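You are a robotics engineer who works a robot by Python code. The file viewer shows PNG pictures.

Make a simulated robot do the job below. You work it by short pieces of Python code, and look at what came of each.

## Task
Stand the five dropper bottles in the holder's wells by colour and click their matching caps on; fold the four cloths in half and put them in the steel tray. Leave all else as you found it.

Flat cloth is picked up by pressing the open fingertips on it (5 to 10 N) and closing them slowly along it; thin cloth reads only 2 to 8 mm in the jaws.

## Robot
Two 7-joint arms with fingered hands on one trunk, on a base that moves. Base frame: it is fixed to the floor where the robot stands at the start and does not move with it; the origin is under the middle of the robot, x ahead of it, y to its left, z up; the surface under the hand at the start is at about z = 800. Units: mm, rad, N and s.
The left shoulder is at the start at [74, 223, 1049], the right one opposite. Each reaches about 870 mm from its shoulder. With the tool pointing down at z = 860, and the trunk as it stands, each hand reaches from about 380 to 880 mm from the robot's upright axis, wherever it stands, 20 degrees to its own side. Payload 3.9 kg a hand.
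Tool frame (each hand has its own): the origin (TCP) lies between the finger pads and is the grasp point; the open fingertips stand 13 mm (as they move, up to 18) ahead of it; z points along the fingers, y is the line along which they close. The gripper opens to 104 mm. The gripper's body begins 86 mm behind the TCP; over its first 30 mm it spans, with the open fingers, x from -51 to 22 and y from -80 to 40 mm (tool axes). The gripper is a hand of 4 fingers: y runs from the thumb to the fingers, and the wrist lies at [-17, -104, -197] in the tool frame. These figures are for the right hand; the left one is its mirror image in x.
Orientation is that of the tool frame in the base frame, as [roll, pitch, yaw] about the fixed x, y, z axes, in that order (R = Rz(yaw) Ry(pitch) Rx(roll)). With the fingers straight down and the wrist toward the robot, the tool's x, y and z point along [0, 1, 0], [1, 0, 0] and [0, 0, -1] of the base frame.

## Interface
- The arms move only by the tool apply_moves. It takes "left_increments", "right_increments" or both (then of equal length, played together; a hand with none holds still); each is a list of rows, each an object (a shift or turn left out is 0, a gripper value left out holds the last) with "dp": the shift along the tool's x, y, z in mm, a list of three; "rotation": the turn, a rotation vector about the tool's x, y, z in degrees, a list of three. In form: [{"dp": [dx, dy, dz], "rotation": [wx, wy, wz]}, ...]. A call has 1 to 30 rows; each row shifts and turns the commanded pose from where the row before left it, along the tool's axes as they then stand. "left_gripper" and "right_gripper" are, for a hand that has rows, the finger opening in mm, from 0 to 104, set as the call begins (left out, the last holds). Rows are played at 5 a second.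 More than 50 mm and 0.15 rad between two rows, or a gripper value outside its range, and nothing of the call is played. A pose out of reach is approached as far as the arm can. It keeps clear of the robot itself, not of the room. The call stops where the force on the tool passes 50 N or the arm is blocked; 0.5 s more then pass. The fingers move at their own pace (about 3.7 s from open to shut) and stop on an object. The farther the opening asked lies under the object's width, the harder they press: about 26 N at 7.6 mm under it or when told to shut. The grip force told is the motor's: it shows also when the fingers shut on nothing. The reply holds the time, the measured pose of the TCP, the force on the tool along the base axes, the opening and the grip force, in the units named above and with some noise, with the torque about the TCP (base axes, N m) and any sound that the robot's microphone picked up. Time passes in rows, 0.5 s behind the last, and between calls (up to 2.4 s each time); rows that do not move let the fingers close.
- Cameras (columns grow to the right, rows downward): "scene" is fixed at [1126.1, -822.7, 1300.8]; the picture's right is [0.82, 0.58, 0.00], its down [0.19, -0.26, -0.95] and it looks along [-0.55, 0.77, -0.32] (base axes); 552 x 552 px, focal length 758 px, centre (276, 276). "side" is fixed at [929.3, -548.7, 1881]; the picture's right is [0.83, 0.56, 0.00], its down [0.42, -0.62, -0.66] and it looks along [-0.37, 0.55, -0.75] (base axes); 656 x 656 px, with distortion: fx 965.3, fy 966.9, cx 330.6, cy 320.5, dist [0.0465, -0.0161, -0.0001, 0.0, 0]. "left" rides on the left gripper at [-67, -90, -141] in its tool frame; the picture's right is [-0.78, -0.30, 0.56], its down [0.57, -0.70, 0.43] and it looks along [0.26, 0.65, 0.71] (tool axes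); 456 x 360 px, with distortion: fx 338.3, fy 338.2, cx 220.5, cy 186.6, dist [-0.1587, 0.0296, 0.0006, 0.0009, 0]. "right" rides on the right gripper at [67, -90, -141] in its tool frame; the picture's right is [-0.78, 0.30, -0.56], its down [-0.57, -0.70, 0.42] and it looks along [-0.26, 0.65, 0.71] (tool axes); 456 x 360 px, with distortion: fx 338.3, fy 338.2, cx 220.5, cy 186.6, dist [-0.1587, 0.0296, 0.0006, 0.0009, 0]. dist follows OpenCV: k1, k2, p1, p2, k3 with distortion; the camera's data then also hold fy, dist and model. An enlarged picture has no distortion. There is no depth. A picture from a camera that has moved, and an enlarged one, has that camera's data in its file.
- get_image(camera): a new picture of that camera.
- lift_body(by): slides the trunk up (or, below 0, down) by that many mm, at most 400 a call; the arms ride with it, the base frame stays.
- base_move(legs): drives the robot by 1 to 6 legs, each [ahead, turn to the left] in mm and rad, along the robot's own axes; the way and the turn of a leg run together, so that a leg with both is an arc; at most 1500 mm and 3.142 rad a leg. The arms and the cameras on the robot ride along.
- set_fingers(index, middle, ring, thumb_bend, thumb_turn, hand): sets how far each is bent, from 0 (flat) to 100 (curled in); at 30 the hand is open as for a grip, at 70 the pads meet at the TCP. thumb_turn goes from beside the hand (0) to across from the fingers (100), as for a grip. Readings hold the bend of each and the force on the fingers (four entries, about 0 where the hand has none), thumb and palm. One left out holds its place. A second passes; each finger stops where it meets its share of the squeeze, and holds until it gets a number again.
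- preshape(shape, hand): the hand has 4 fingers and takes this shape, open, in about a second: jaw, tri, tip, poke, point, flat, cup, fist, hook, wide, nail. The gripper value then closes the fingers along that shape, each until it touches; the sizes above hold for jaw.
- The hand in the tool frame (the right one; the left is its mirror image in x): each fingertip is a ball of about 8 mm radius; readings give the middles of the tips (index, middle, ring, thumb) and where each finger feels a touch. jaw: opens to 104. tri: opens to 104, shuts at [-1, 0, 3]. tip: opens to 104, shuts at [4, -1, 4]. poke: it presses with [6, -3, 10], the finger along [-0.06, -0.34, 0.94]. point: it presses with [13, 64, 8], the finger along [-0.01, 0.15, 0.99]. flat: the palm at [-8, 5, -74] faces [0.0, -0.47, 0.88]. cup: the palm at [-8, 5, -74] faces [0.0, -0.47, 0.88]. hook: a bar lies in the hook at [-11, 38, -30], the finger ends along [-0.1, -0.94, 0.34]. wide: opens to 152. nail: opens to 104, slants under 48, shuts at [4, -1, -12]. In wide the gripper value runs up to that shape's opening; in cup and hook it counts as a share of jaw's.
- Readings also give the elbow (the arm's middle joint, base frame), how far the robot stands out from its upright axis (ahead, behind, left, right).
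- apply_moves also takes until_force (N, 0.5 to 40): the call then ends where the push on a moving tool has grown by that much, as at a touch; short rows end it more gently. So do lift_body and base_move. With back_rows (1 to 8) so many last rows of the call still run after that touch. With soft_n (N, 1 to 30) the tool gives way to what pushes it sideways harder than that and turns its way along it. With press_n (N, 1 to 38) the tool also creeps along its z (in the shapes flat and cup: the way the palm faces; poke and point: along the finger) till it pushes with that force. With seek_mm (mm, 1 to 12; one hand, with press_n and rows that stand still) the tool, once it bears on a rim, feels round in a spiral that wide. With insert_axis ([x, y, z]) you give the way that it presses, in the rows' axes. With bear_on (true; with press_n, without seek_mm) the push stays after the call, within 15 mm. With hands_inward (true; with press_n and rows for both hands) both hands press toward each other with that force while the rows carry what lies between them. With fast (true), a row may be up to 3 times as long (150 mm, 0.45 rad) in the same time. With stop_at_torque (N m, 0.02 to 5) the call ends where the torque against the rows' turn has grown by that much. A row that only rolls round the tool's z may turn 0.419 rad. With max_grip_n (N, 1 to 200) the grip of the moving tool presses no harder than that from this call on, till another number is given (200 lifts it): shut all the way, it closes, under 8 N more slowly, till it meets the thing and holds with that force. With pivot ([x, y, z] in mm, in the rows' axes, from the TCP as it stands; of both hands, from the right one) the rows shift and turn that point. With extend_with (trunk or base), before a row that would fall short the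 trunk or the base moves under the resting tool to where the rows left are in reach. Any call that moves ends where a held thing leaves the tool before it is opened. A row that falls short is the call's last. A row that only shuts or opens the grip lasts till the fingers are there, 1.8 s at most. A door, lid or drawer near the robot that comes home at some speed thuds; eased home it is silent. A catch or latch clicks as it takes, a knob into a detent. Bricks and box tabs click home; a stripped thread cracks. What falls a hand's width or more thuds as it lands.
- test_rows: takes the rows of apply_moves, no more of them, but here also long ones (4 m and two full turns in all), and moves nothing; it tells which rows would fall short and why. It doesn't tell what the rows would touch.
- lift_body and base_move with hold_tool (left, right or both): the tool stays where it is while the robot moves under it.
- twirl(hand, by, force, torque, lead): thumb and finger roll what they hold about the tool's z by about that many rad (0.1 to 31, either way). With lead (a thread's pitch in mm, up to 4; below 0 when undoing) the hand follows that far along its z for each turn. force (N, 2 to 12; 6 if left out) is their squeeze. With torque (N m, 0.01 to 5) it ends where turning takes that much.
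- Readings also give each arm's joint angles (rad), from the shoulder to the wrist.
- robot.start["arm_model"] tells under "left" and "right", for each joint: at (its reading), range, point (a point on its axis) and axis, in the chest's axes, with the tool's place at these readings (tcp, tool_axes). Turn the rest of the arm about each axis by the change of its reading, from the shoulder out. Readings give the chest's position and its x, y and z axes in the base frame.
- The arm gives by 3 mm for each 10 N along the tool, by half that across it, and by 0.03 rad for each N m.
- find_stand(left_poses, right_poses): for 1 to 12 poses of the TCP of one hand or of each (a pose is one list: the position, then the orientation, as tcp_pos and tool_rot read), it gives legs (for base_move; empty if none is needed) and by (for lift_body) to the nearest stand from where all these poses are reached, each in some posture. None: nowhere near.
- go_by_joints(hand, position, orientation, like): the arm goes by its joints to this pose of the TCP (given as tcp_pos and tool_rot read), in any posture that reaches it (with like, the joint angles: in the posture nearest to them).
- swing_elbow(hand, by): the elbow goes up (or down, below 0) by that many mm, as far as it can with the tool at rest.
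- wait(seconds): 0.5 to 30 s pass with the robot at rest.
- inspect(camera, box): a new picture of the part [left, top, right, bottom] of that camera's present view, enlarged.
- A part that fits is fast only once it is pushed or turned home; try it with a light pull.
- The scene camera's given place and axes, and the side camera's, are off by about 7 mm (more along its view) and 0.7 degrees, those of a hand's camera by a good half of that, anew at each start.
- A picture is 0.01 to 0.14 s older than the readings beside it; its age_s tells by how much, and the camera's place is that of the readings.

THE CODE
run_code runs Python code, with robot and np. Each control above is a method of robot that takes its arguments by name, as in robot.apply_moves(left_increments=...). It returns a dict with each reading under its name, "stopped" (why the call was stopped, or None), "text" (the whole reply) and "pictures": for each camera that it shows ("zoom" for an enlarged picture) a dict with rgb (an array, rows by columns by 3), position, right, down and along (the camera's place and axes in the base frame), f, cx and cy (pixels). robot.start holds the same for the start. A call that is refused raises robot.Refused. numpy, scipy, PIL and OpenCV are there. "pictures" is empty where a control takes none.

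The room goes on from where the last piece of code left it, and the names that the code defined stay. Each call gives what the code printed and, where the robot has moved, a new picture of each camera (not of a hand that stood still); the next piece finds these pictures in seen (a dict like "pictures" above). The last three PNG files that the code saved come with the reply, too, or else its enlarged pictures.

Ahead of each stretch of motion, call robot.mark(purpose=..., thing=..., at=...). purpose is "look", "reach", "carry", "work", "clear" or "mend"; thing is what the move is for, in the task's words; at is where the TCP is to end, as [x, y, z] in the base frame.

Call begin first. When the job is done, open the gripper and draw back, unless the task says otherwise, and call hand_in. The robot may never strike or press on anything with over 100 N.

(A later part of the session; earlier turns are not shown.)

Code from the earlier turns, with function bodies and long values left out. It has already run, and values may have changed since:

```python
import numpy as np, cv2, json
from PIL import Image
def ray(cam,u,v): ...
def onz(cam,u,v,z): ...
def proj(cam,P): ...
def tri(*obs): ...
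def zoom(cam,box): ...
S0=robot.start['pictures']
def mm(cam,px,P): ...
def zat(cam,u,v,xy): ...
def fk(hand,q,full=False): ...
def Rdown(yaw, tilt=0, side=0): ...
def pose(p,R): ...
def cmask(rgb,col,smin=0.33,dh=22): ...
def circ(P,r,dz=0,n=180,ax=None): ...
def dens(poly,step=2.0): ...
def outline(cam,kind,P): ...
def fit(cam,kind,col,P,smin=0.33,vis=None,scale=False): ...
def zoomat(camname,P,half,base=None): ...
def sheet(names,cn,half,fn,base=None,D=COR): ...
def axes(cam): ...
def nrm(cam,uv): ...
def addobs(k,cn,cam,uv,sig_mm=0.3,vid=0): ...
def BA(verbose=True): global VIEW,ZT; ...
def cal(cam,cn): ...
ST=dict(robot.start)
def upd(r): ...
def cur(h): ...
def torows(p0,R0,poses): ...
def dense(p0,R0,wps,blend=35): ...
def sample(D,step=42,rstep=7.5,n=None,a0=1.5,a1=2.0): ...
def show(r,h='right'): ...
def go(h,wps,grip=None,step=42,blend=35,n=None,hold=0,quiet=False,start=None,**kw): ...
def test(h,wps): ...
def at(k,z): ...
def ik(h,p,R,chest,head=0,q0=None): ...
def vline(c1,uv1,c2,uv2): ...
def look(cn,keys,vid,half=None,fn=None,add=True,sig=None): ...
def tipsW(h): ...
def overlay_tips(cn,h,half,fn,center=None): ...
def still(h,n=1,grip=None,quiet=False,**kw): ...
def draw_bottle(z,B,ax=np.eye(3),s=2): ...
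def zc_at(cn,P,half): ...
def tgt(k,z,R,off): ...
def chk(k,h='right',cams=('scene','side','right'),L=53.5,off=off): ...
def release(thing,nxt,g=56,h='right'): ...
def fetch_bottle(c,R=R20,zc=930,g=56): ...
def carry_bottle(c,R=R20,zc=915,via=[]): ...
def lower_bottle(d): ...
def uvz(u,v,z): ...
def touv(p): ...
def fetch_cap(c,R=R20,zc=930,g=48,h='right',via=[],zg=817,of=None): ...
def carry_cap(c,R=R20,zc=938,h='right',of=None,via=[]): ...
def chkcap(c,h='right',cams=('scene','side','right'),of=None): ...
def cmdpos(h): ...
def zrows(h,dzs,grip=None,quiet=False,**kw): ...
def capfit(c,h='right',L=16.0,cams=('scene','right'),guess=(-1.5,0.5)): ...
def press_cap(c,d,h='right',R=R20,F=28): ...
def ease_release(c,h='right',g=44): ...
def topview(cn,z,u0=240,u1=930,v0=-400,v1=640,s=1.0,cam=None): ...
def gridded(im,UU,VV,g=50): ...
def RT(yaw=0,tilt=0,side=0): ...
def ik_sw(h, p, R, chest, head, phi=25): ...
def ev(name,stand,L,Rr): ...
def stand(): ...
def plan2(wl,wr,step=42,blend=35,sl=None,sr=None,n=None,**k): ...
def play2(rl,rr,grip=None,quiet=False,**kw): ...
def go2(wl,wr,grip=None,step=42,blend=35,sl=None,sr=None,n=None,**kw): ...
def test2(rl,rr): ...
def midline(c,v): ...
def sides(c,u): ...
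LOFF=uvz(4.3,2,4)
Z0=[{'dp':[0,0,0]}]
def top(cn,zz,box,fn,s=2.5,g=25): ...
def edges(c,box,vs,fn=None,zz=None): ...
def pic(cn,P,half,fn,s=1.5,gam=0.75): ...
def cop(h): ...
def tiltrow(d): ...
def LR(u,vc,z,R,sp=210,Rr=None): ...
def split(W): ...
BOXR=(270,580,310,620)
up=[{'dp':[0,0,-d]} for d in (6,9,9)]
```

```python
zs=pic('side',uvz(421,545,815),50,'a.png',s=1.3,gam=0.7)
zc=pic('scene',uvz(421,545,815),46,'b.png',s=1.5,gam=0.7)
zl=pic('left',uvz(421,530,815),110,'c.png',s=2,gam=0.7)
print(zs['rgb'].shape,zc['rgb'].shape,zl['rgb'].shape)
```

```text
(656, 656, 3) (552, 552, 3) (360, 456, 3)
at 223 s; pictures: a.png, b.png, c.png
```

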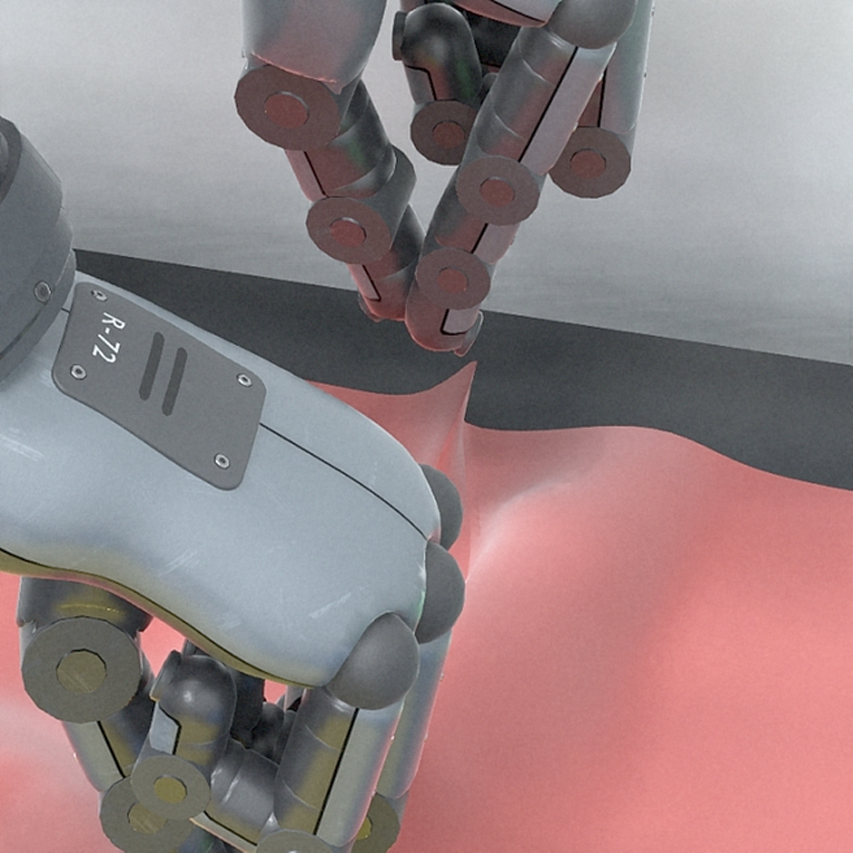

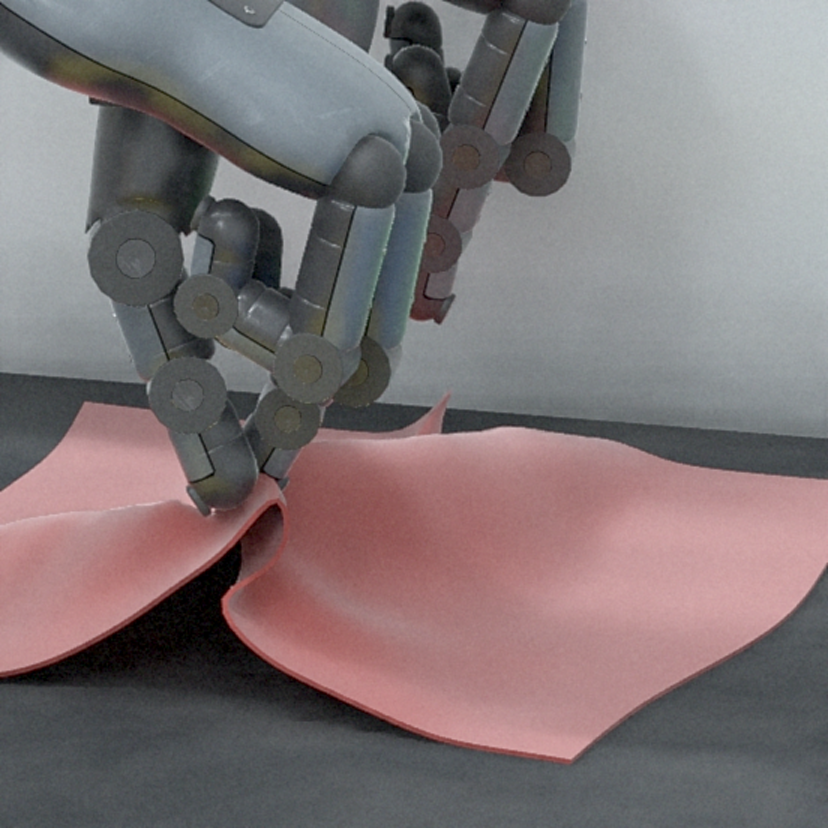

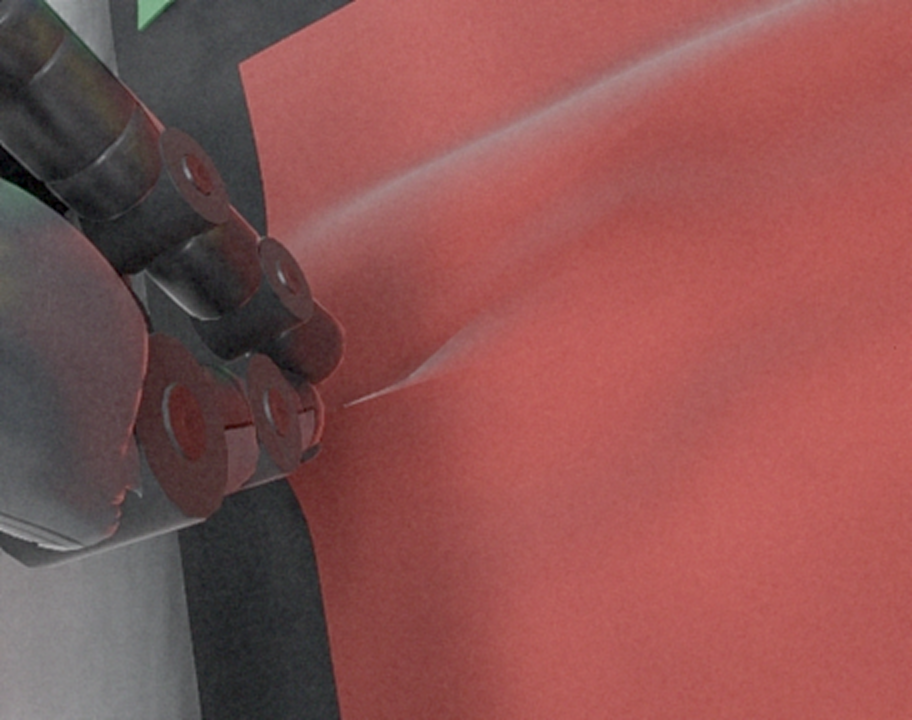

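```python
def tri(*obs):
    A=np.zeros((3,3));b=np.zeros(3)
    for cam,x,y,s in obs:
        o,d=ray(cam,(x+0.5)/s-0.5,(y+0.5)/s-0.5); d=d/np.linalg.norm(d); M=np.eye(3)-np.outer(d,d); A+=M;b+=M@o
    P=np.linalg.solve(A,b); return P
def uvzof(P): return np.r_[touv(P),P[2]].round(1)
P=tri((zs,475,361,1.3),(zc,447,393,1.5)); print('peak',uvzof(P),proj(zl,P)*2)
for px in [(345,405),(410,378),(470,335),(300,240),(550,115),(800,5)]:
    print(px,[uvzof(onz(zl,px[0]/2,px[1]/2,z)).tolist() for z in (805,815,825)])
print('corner far-left',uvzof(onz(zl,240/2,64/2,802)))
im,UU,VV=top('side',803,BOXR,'a.png',s=2.5)
zr=pic('right',uvz(421,450,825),170,'b.png',s=2,gam=0.7)
print(ST['left_bend'],ST['right_bend'])
```

```text
peak [424.2 570.6 815.5] [[272.4 430.9]]
(345, 405) [[427.3, 557.3, 805.0], [422.6, 552.3, 815.0], [417.8, 547.4, 825.0]]
(410, 378) [[426.5, 540.7, 805.0], [421.8, 536.6, 815.0], [417.1, 532.5, 825.0]]
(470, 335) [[429.5, 524.8, 805.0], [424.6, 521.5, 815.0], [419.7, 518.3, 825.0]]
(300, 240) [[472.2, 558.5, 805.0], [465.0, 553.4, 815.0], [457.9, 548.4, 825.0]]
(550, 115) [[468.9, 490.4, 805.0], [462.0, 489.0, 815.0], [455.0, 487.5, 825.0]]
(800, 5) [[463.1, 436.4, 805.0], [456.4, 437.8, 815.0], [449.8, 439.2, 825.0]]
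corner far-left [540.  565.4 802. ]
[70.0, 93.0, 96.0, 70.0, 100.0] [72.0, 100.0, 100.0, 67.0, 100.0]
at 227 s; pictures: a.png, b.png
```

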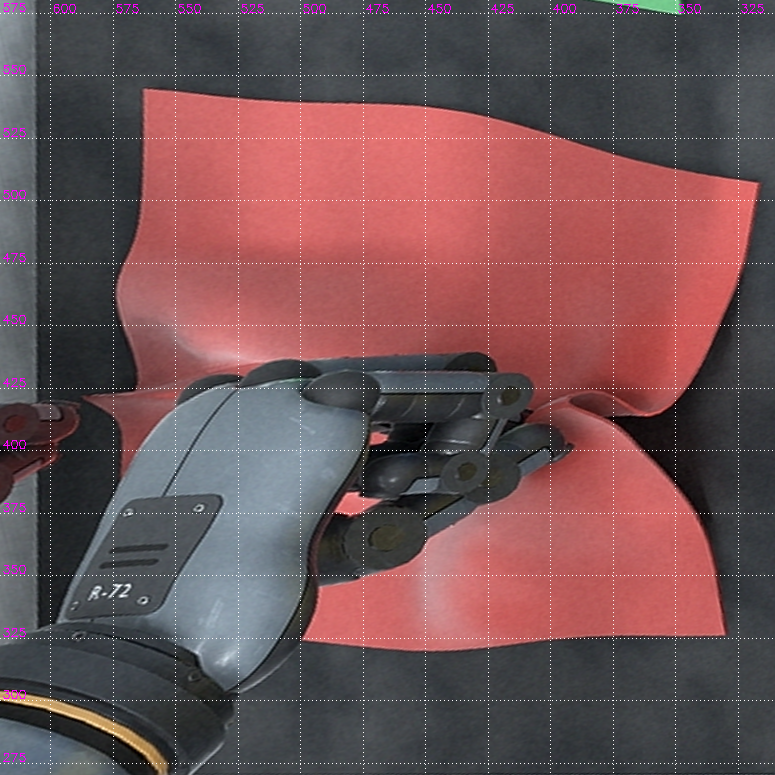

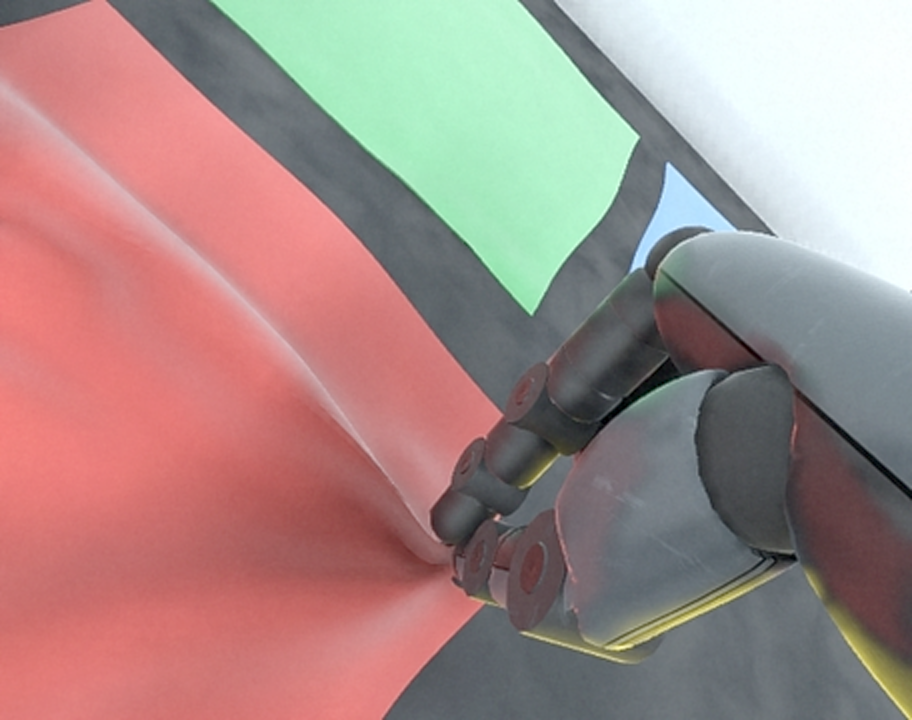

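```python
print('near-left corner',uvzof(onz(zc,85/1.5,403/1.5,802)))
tgt=uvz(423,545.5,819)-LOFF
robot.mark(purpose='mend',thing='red cloth',at=[float(x) for x in tgt])
r=go('left',[(tgt,RT(5,-0.4))],grip=58,n=9,quiet=True)
r=upd(robot.apply_moves(left_increments=Z0*3,press_n=10))
show(r,'left'); print(touv(cur('left')[0]),cop('left'),ST['left_fingertips'])
pic('side',uvz(421,545,815),50,'a.png',s=1.3,gam=0.7)
pic('left',uvz(421,530,815),110,'c.png',s=2,gam=0.7)
```

```text
near-left corner [321.8 579.  802. ]
left t 231.2 tcp [204.8 652.6 808.7] yaw 25.1 z [-0.01, 0.003, -1.0] F [-5.0, -2.7, 8.4] gap 43.0 grip 7.1 | stop: None
   > left joints allow a turn about the tool's z of: [1.222, -0.349]
[415.7 543.2] -35.1 [[-7.4, 18.1, 1.6], [10.6, -2.7, -48.9], [30.2, -6.8, -57.8], [1.0, -32.4, 2.6]]
at 232 s; pictures: scene, left, side, a.png, c.png
```

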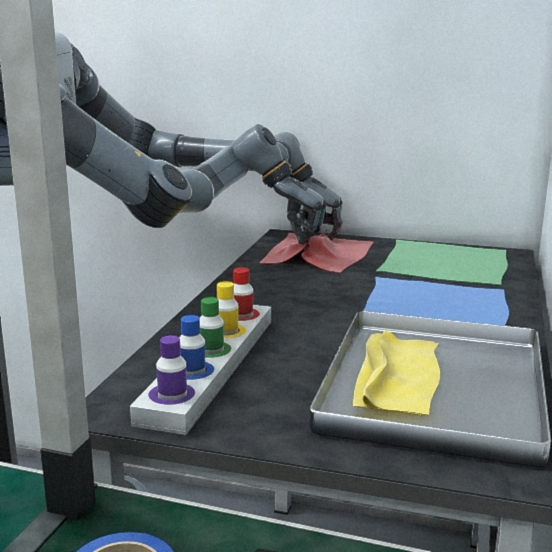

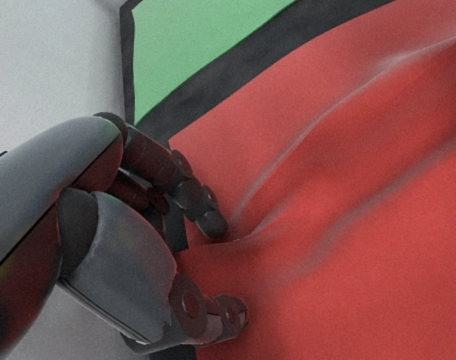

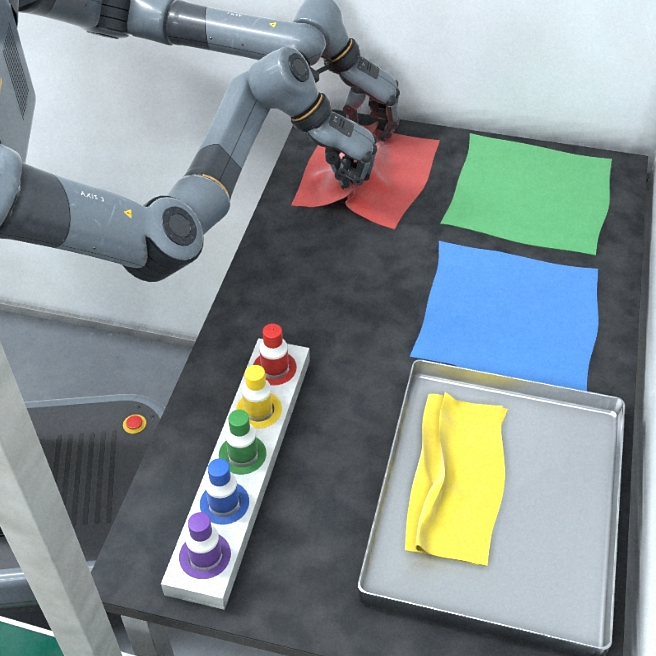

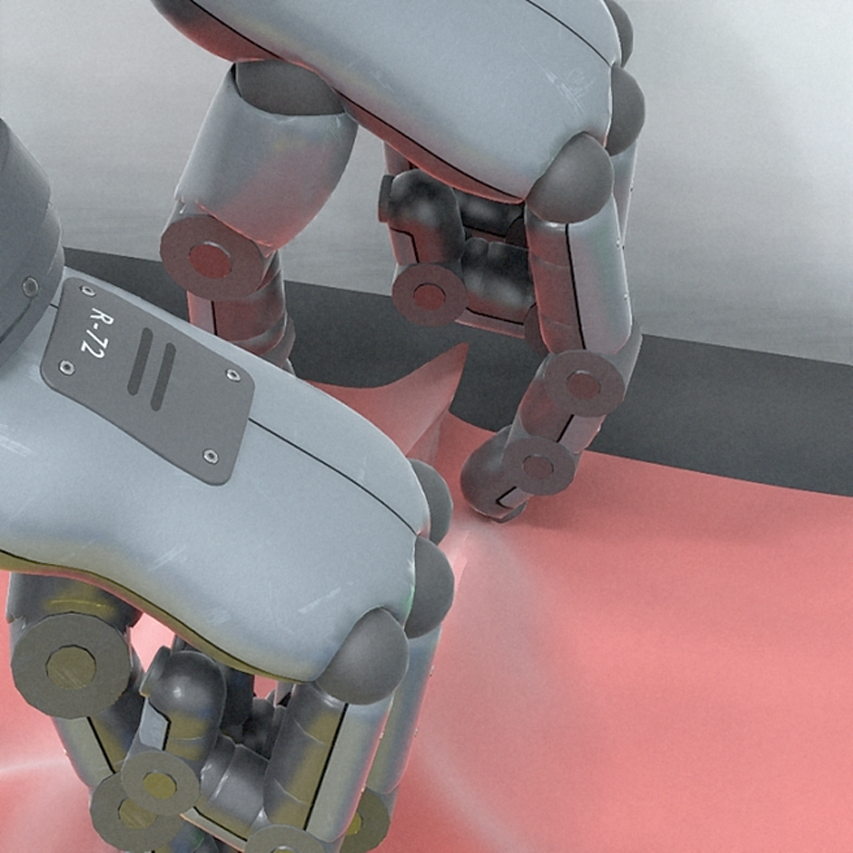

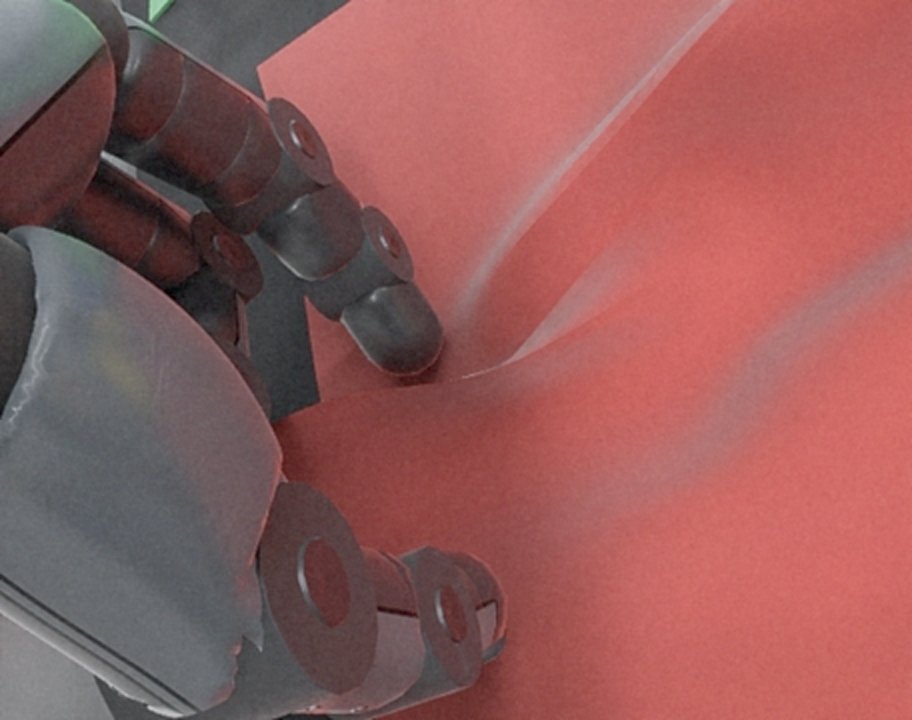

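```python
cs=cal(seen['side'],'side'); cc=cal(seen['scene'],'scene')
for nm,px in [('NL0',(330,115)),('FL0',(447,133)),('NR0',(277,198)),('FR0',(424,222)),('FL now',(439,140))]:
    print(nm,uvzof(onz(cs,*px,802)))
z0=S0
im,UU,VV=topview('side',802,*BOXR,2.5,cal(S0['side'],'side'))
Image.fromarray(gridded(im,UU,VV,25)).save('a.png')
im,UU,VV=top('scene',802,BOXR,'b.png',s=2.5)
zc=pic('scene',uvz(421,545,815),60,'c.png',s=1.5,gam=0.7)
```

```text
NL0 [328.  587.7 802. ]
FL0 [545.5 587.4 802. ]
NR0 [297.5 343.4 802. ]
FR0 [548.3 345.5 802. ]
FL now [535. 564. 802.]
at 232 s; pictures: a.png, b.png, c.png
```

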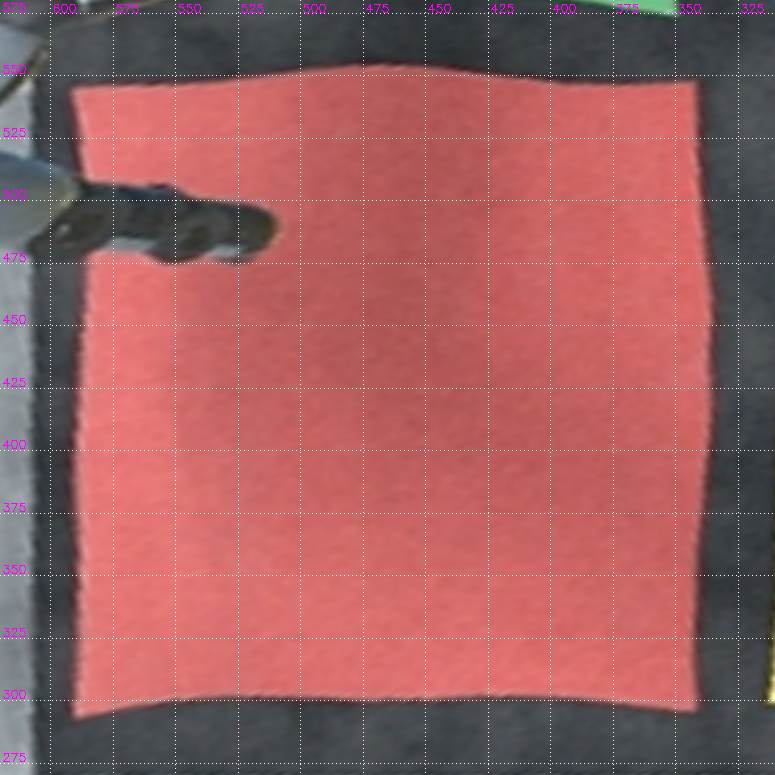

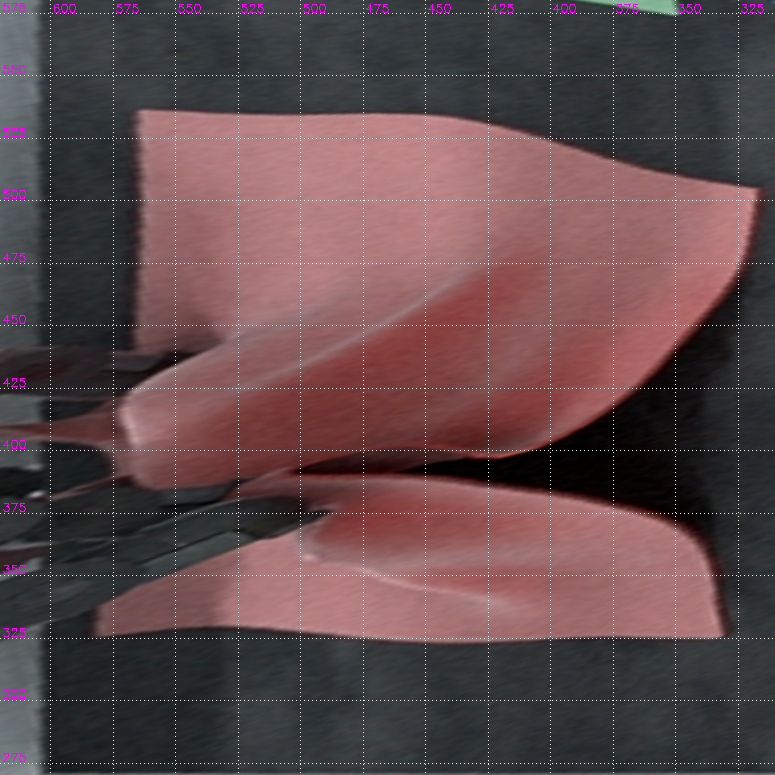

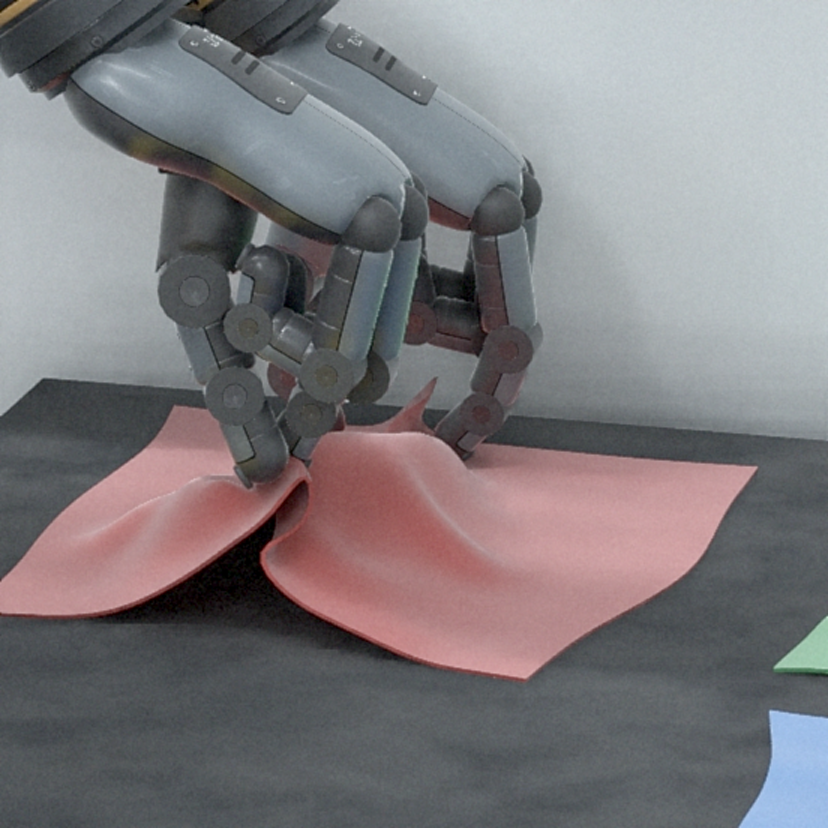

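```python
Rl=RT(5,-0.8)
tgt=uvz(432.5,545,816)-LOFF
robot.mark(purpose='mend',thing='red cloth',at=[float(x) for x in tgt])
p0=cmdpos('left'); print(uvzof(p0))
r=go('left',[(uvz(423,545,824)-LOFF,Rl),(uvz(432.5,545,824)-LOFF,Rl),(tgt,Rl)],start=(p0,cur('left')[1]),n=7,blend=4,quiet=True,grip=46)
print(uvzof(cur('left')[0]),ST['left_fingertips'],ST['left_wrist_force'])
r=upd(robot.apply_moves(left_increments=Z0*3,press_n=12))
show(r,'left'); print(touv(cur('left')[0]),cop('left'),ST['left_fingertips'])
print([uvzof(t+LOFF) for t in tipsW('left')[[0,3]]])
pic('side',uvz(421,545,815),50,'a.png',s=1.3,gam=0.7)
im,UU,VV=top('scene',802,BOXR,'b.png',s=2.5)
pic('left',uvz(421,530,815),110,'c.png',s=2,gam=0.7)
```

```text
[418.4 543.5 803.3]
[428.  543.8 811.6] [[-9.8, 30.4, 3.6], [11.4, -3.9, -46.1], [30.4, -7.1, -54.0], [0.8, -31.9, 2.9]] [-0.1, 0.1, 0.3]
left t 234.3 tcp [217.9 657.1 809.3] yaw 25.2 z [0.001, -0.002, -1.0] F [-1.0, 0.2, 11.1] gap 46.5 grip 0.1 | stop: None
   > left joints allow a turn about the tool's z of: [1.222, -0.349]
[429.5 542.9] 4.3 [[-8.7, 29.1, 3.8], [11.4, -3.9, -46.1], [30.4, -7.1, -54.0], [0.8, -31.9, 2.9]]
[array([463.6, 538.9, 809.5]), array([402. , 542.8, 810.4])]
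at 234 s; pictures: scene, left, side, a.png, b.png, c.png
```

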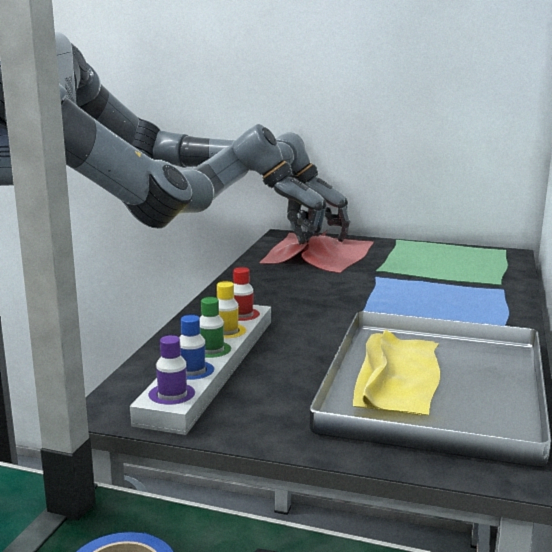

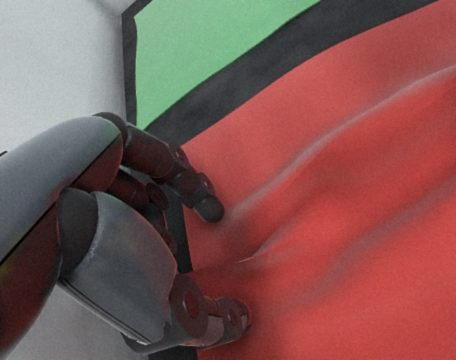

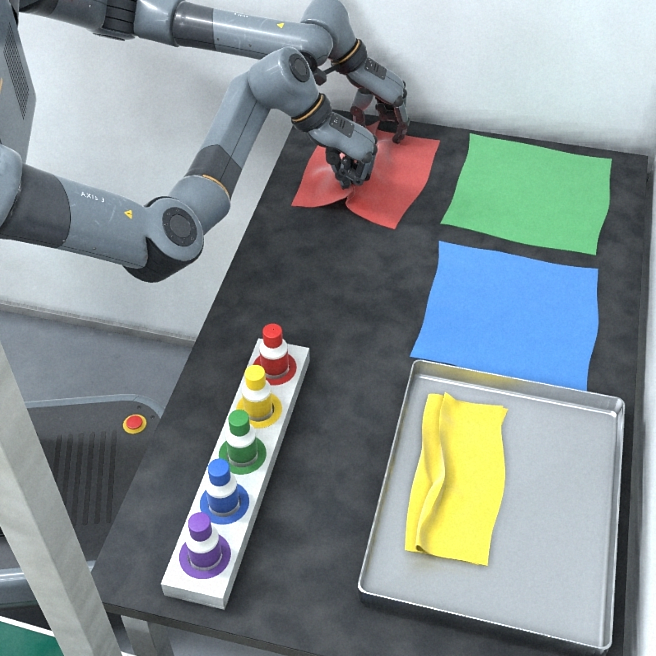

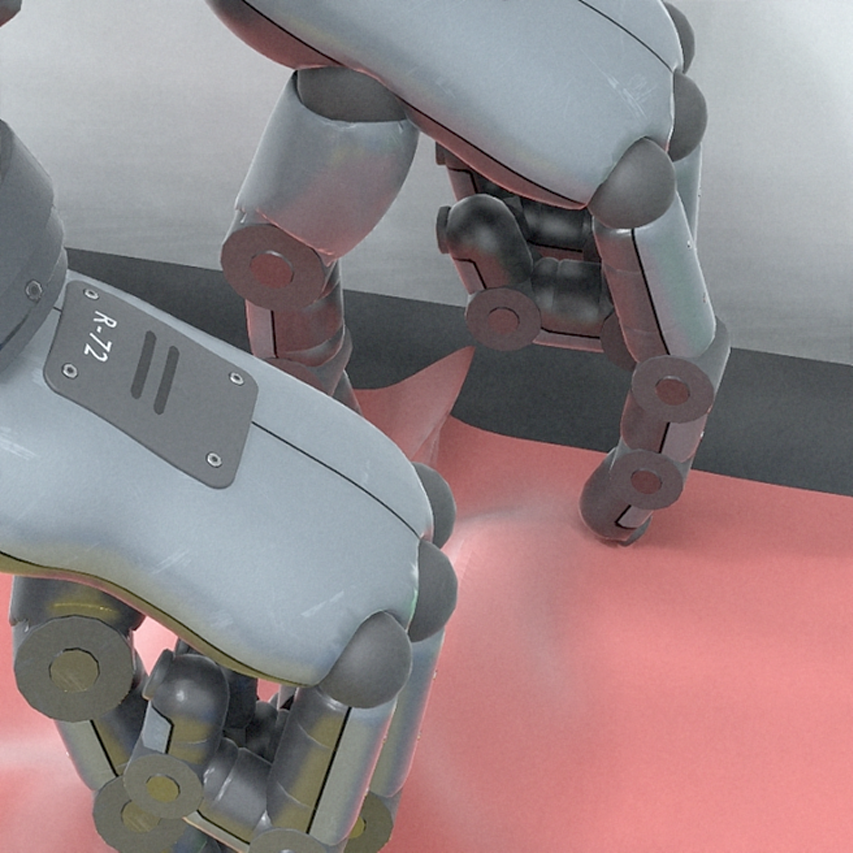

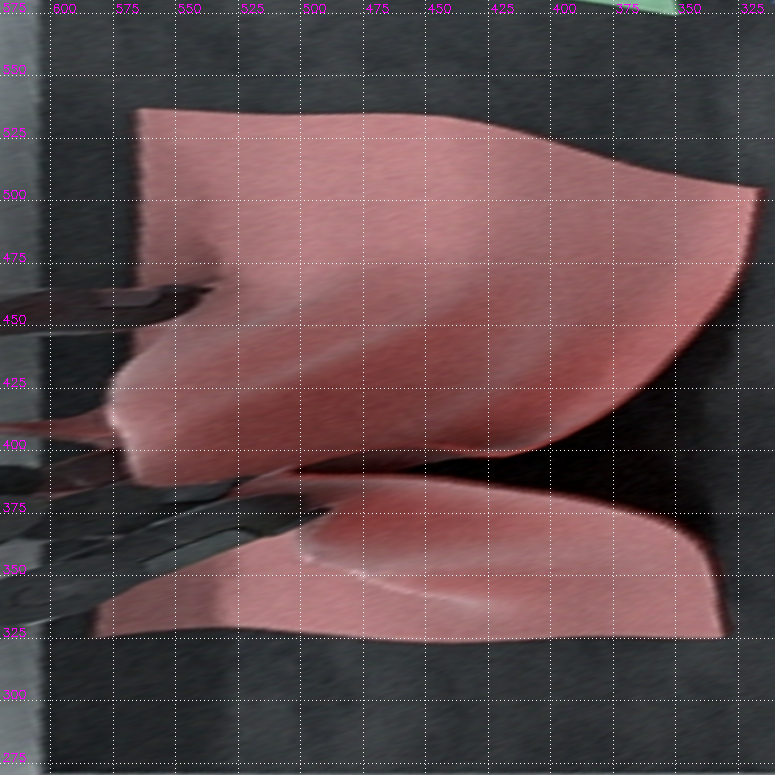

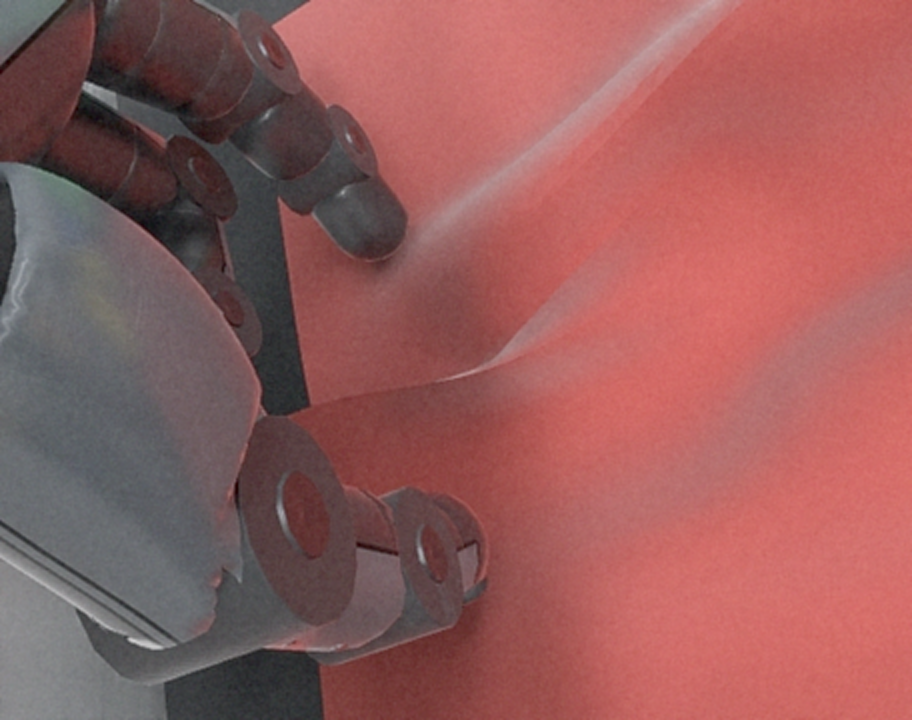

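```python
r=upd(robot.apply_moves(left_increments=Z0*2,left_gripper=0,press_n=12,max_grip_n=18))
show(r,'left'); print(touv(cur('left')[0]),cop('left'),ST['left_fingertips'])
pic('side',uvz(421,545,815),50,'a.png',s=1.3,gam=0.7)
im,UU,VV=top('scene',802,BOXR,'b.png',s=2.5)
pic('left',uvz(421,530,815),110,'c.png',s=2,gam=0.7)
```

```text
left t 235.8 tcp [216.4 656.7 806.4] yaw 25.2 z [-0.01, -0.005, -1.0] F [-3.2, -1.8, 10.0] gap 19.6 grip 17.3 | stop: None
   > left joints allow a turn about the tool's z of: [1.222, -0.349]
[428.  543.1] -0.9 [[-7.5, 5.8, -0.3], [11.0, -3.0, -52.6], [30.4, -6.9, -60.9], [-0.2, -10.5, 0.4]]
at 236 s; pictures: scene, left, side, a.png, b.png, c.png
```

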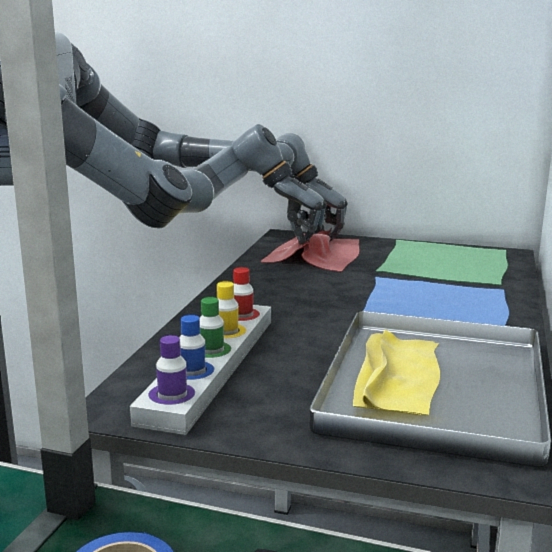

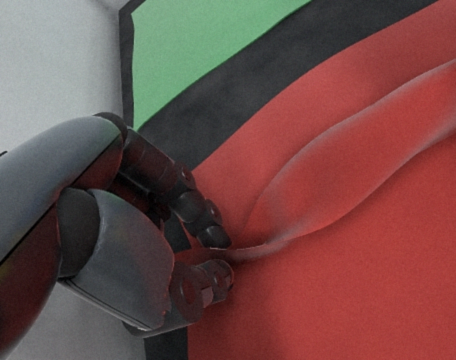

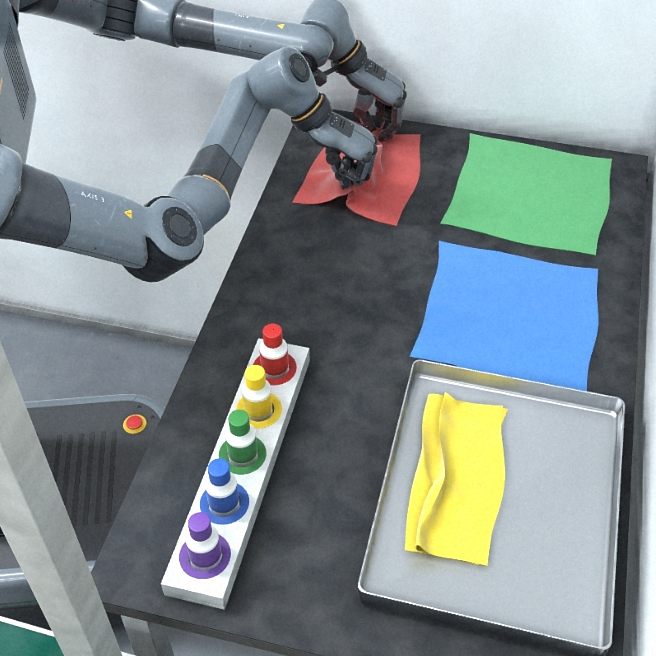

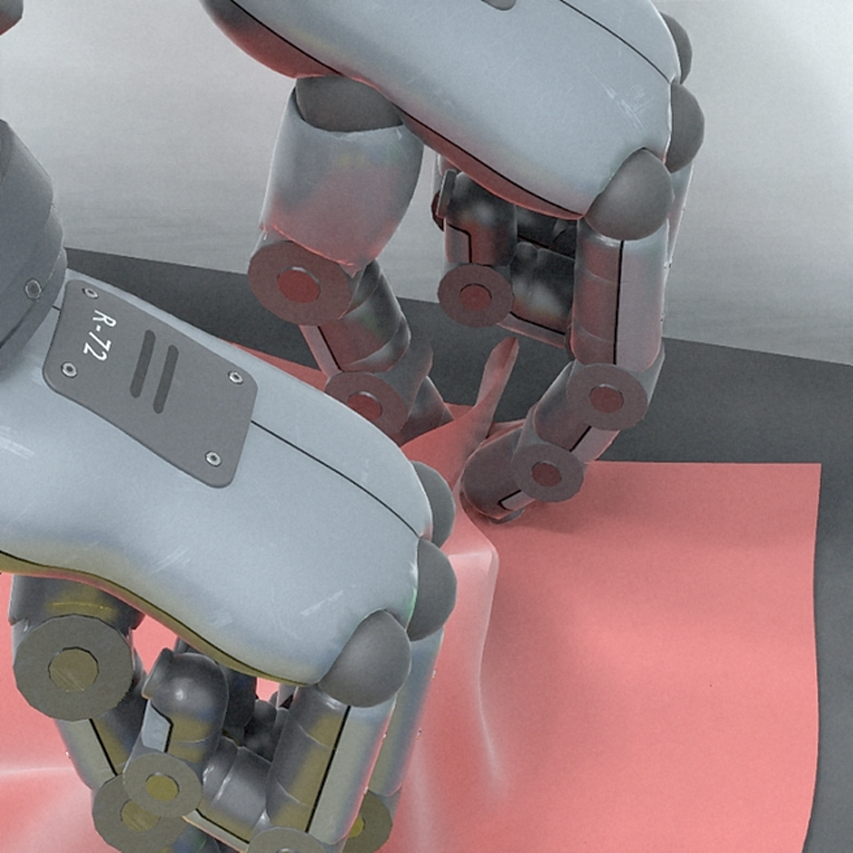

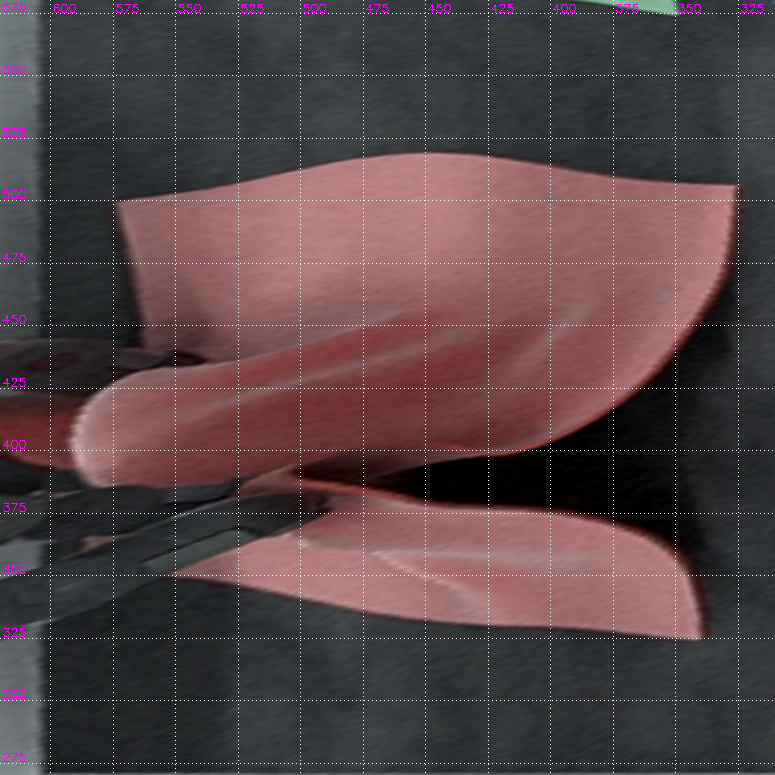

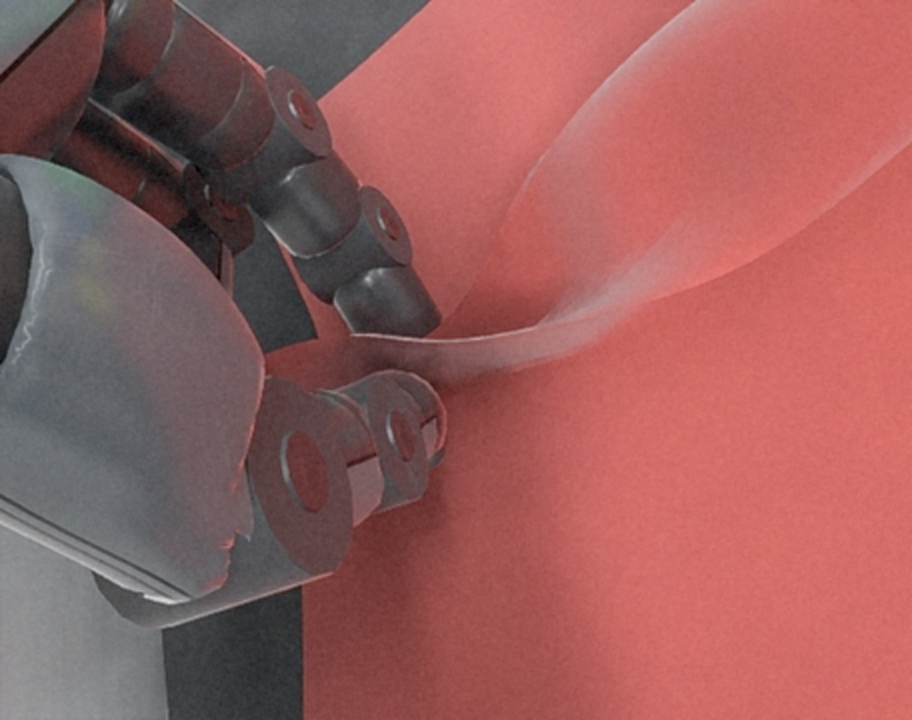

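```python
pl=cmdpos('left'); pr=cur('right')[0]
Rl=cur('left')[1]; Rr=cur('right')[1]
robot.mark(purpose='work',thing='red cloth',at=[float(x) for x in uvz(440,351,950)])
wl=[(uvz(432,545,830)-LOFF,Rl),(uvz(440,545,922)-LOFF,RT(4,0))]
wr=[(uvz(425,353,866),Rr),(uvz(440,351,950),RT(4,0))]
rl,rr=plan2(wl,wr,step=14,blend=8,sl=(pl,Rl),sr=(pr,Rr))
print(len(rl)); test2(rl,rr)
r=play2(rl,rr)
print(ST['left_fingertips'],ST['right_fingertips'])
pic('side',uvz(440,450,880),110,'a.png',s=1.5)
pic('scene',uvz(440,450,880),70,'b.png',s=1.5)
```

```text
10
every row is in reach
left t 239.0 uv [436.1 543.2] z 916.9 yaw 3.6 F [0.2, -0.2, 0.1] gap 6.6 grip 18.4 ff [0.0, 0.1, 0.0, 0.0, 0.1, 0.1]
right t 239.0 uv [441.5 351.4] z 949.5 yaw 3.9 F [0.0, 0.6, -0.2] gap 0.0 grip 17.7 ff [0.0, 0.1, 0.1, 0.0, 0.1, 0.1]
stand [-84.7  35.6] 19.6 chest z 1194.5 elbows [([-13.0, 516.0], 1052.9), ([290.0, -10.0], 1068.0)] [710.0, 240.0, 500.0, 290.0]
[[-7.5, 6.1, 1.1], [11.0, -1.8, -57.4], [31.0, -5.0, -64.1], [3.2, -6.9, 0.8]] [[6.0, -1.6, 2.1], [-10.7, -2.2, -57.2], [-30.9, -3.6, -63.9], [-3.3, -9.7, 0.6]]
at 240 s; pictures: scene, right, left, side, a.png, b.png
```

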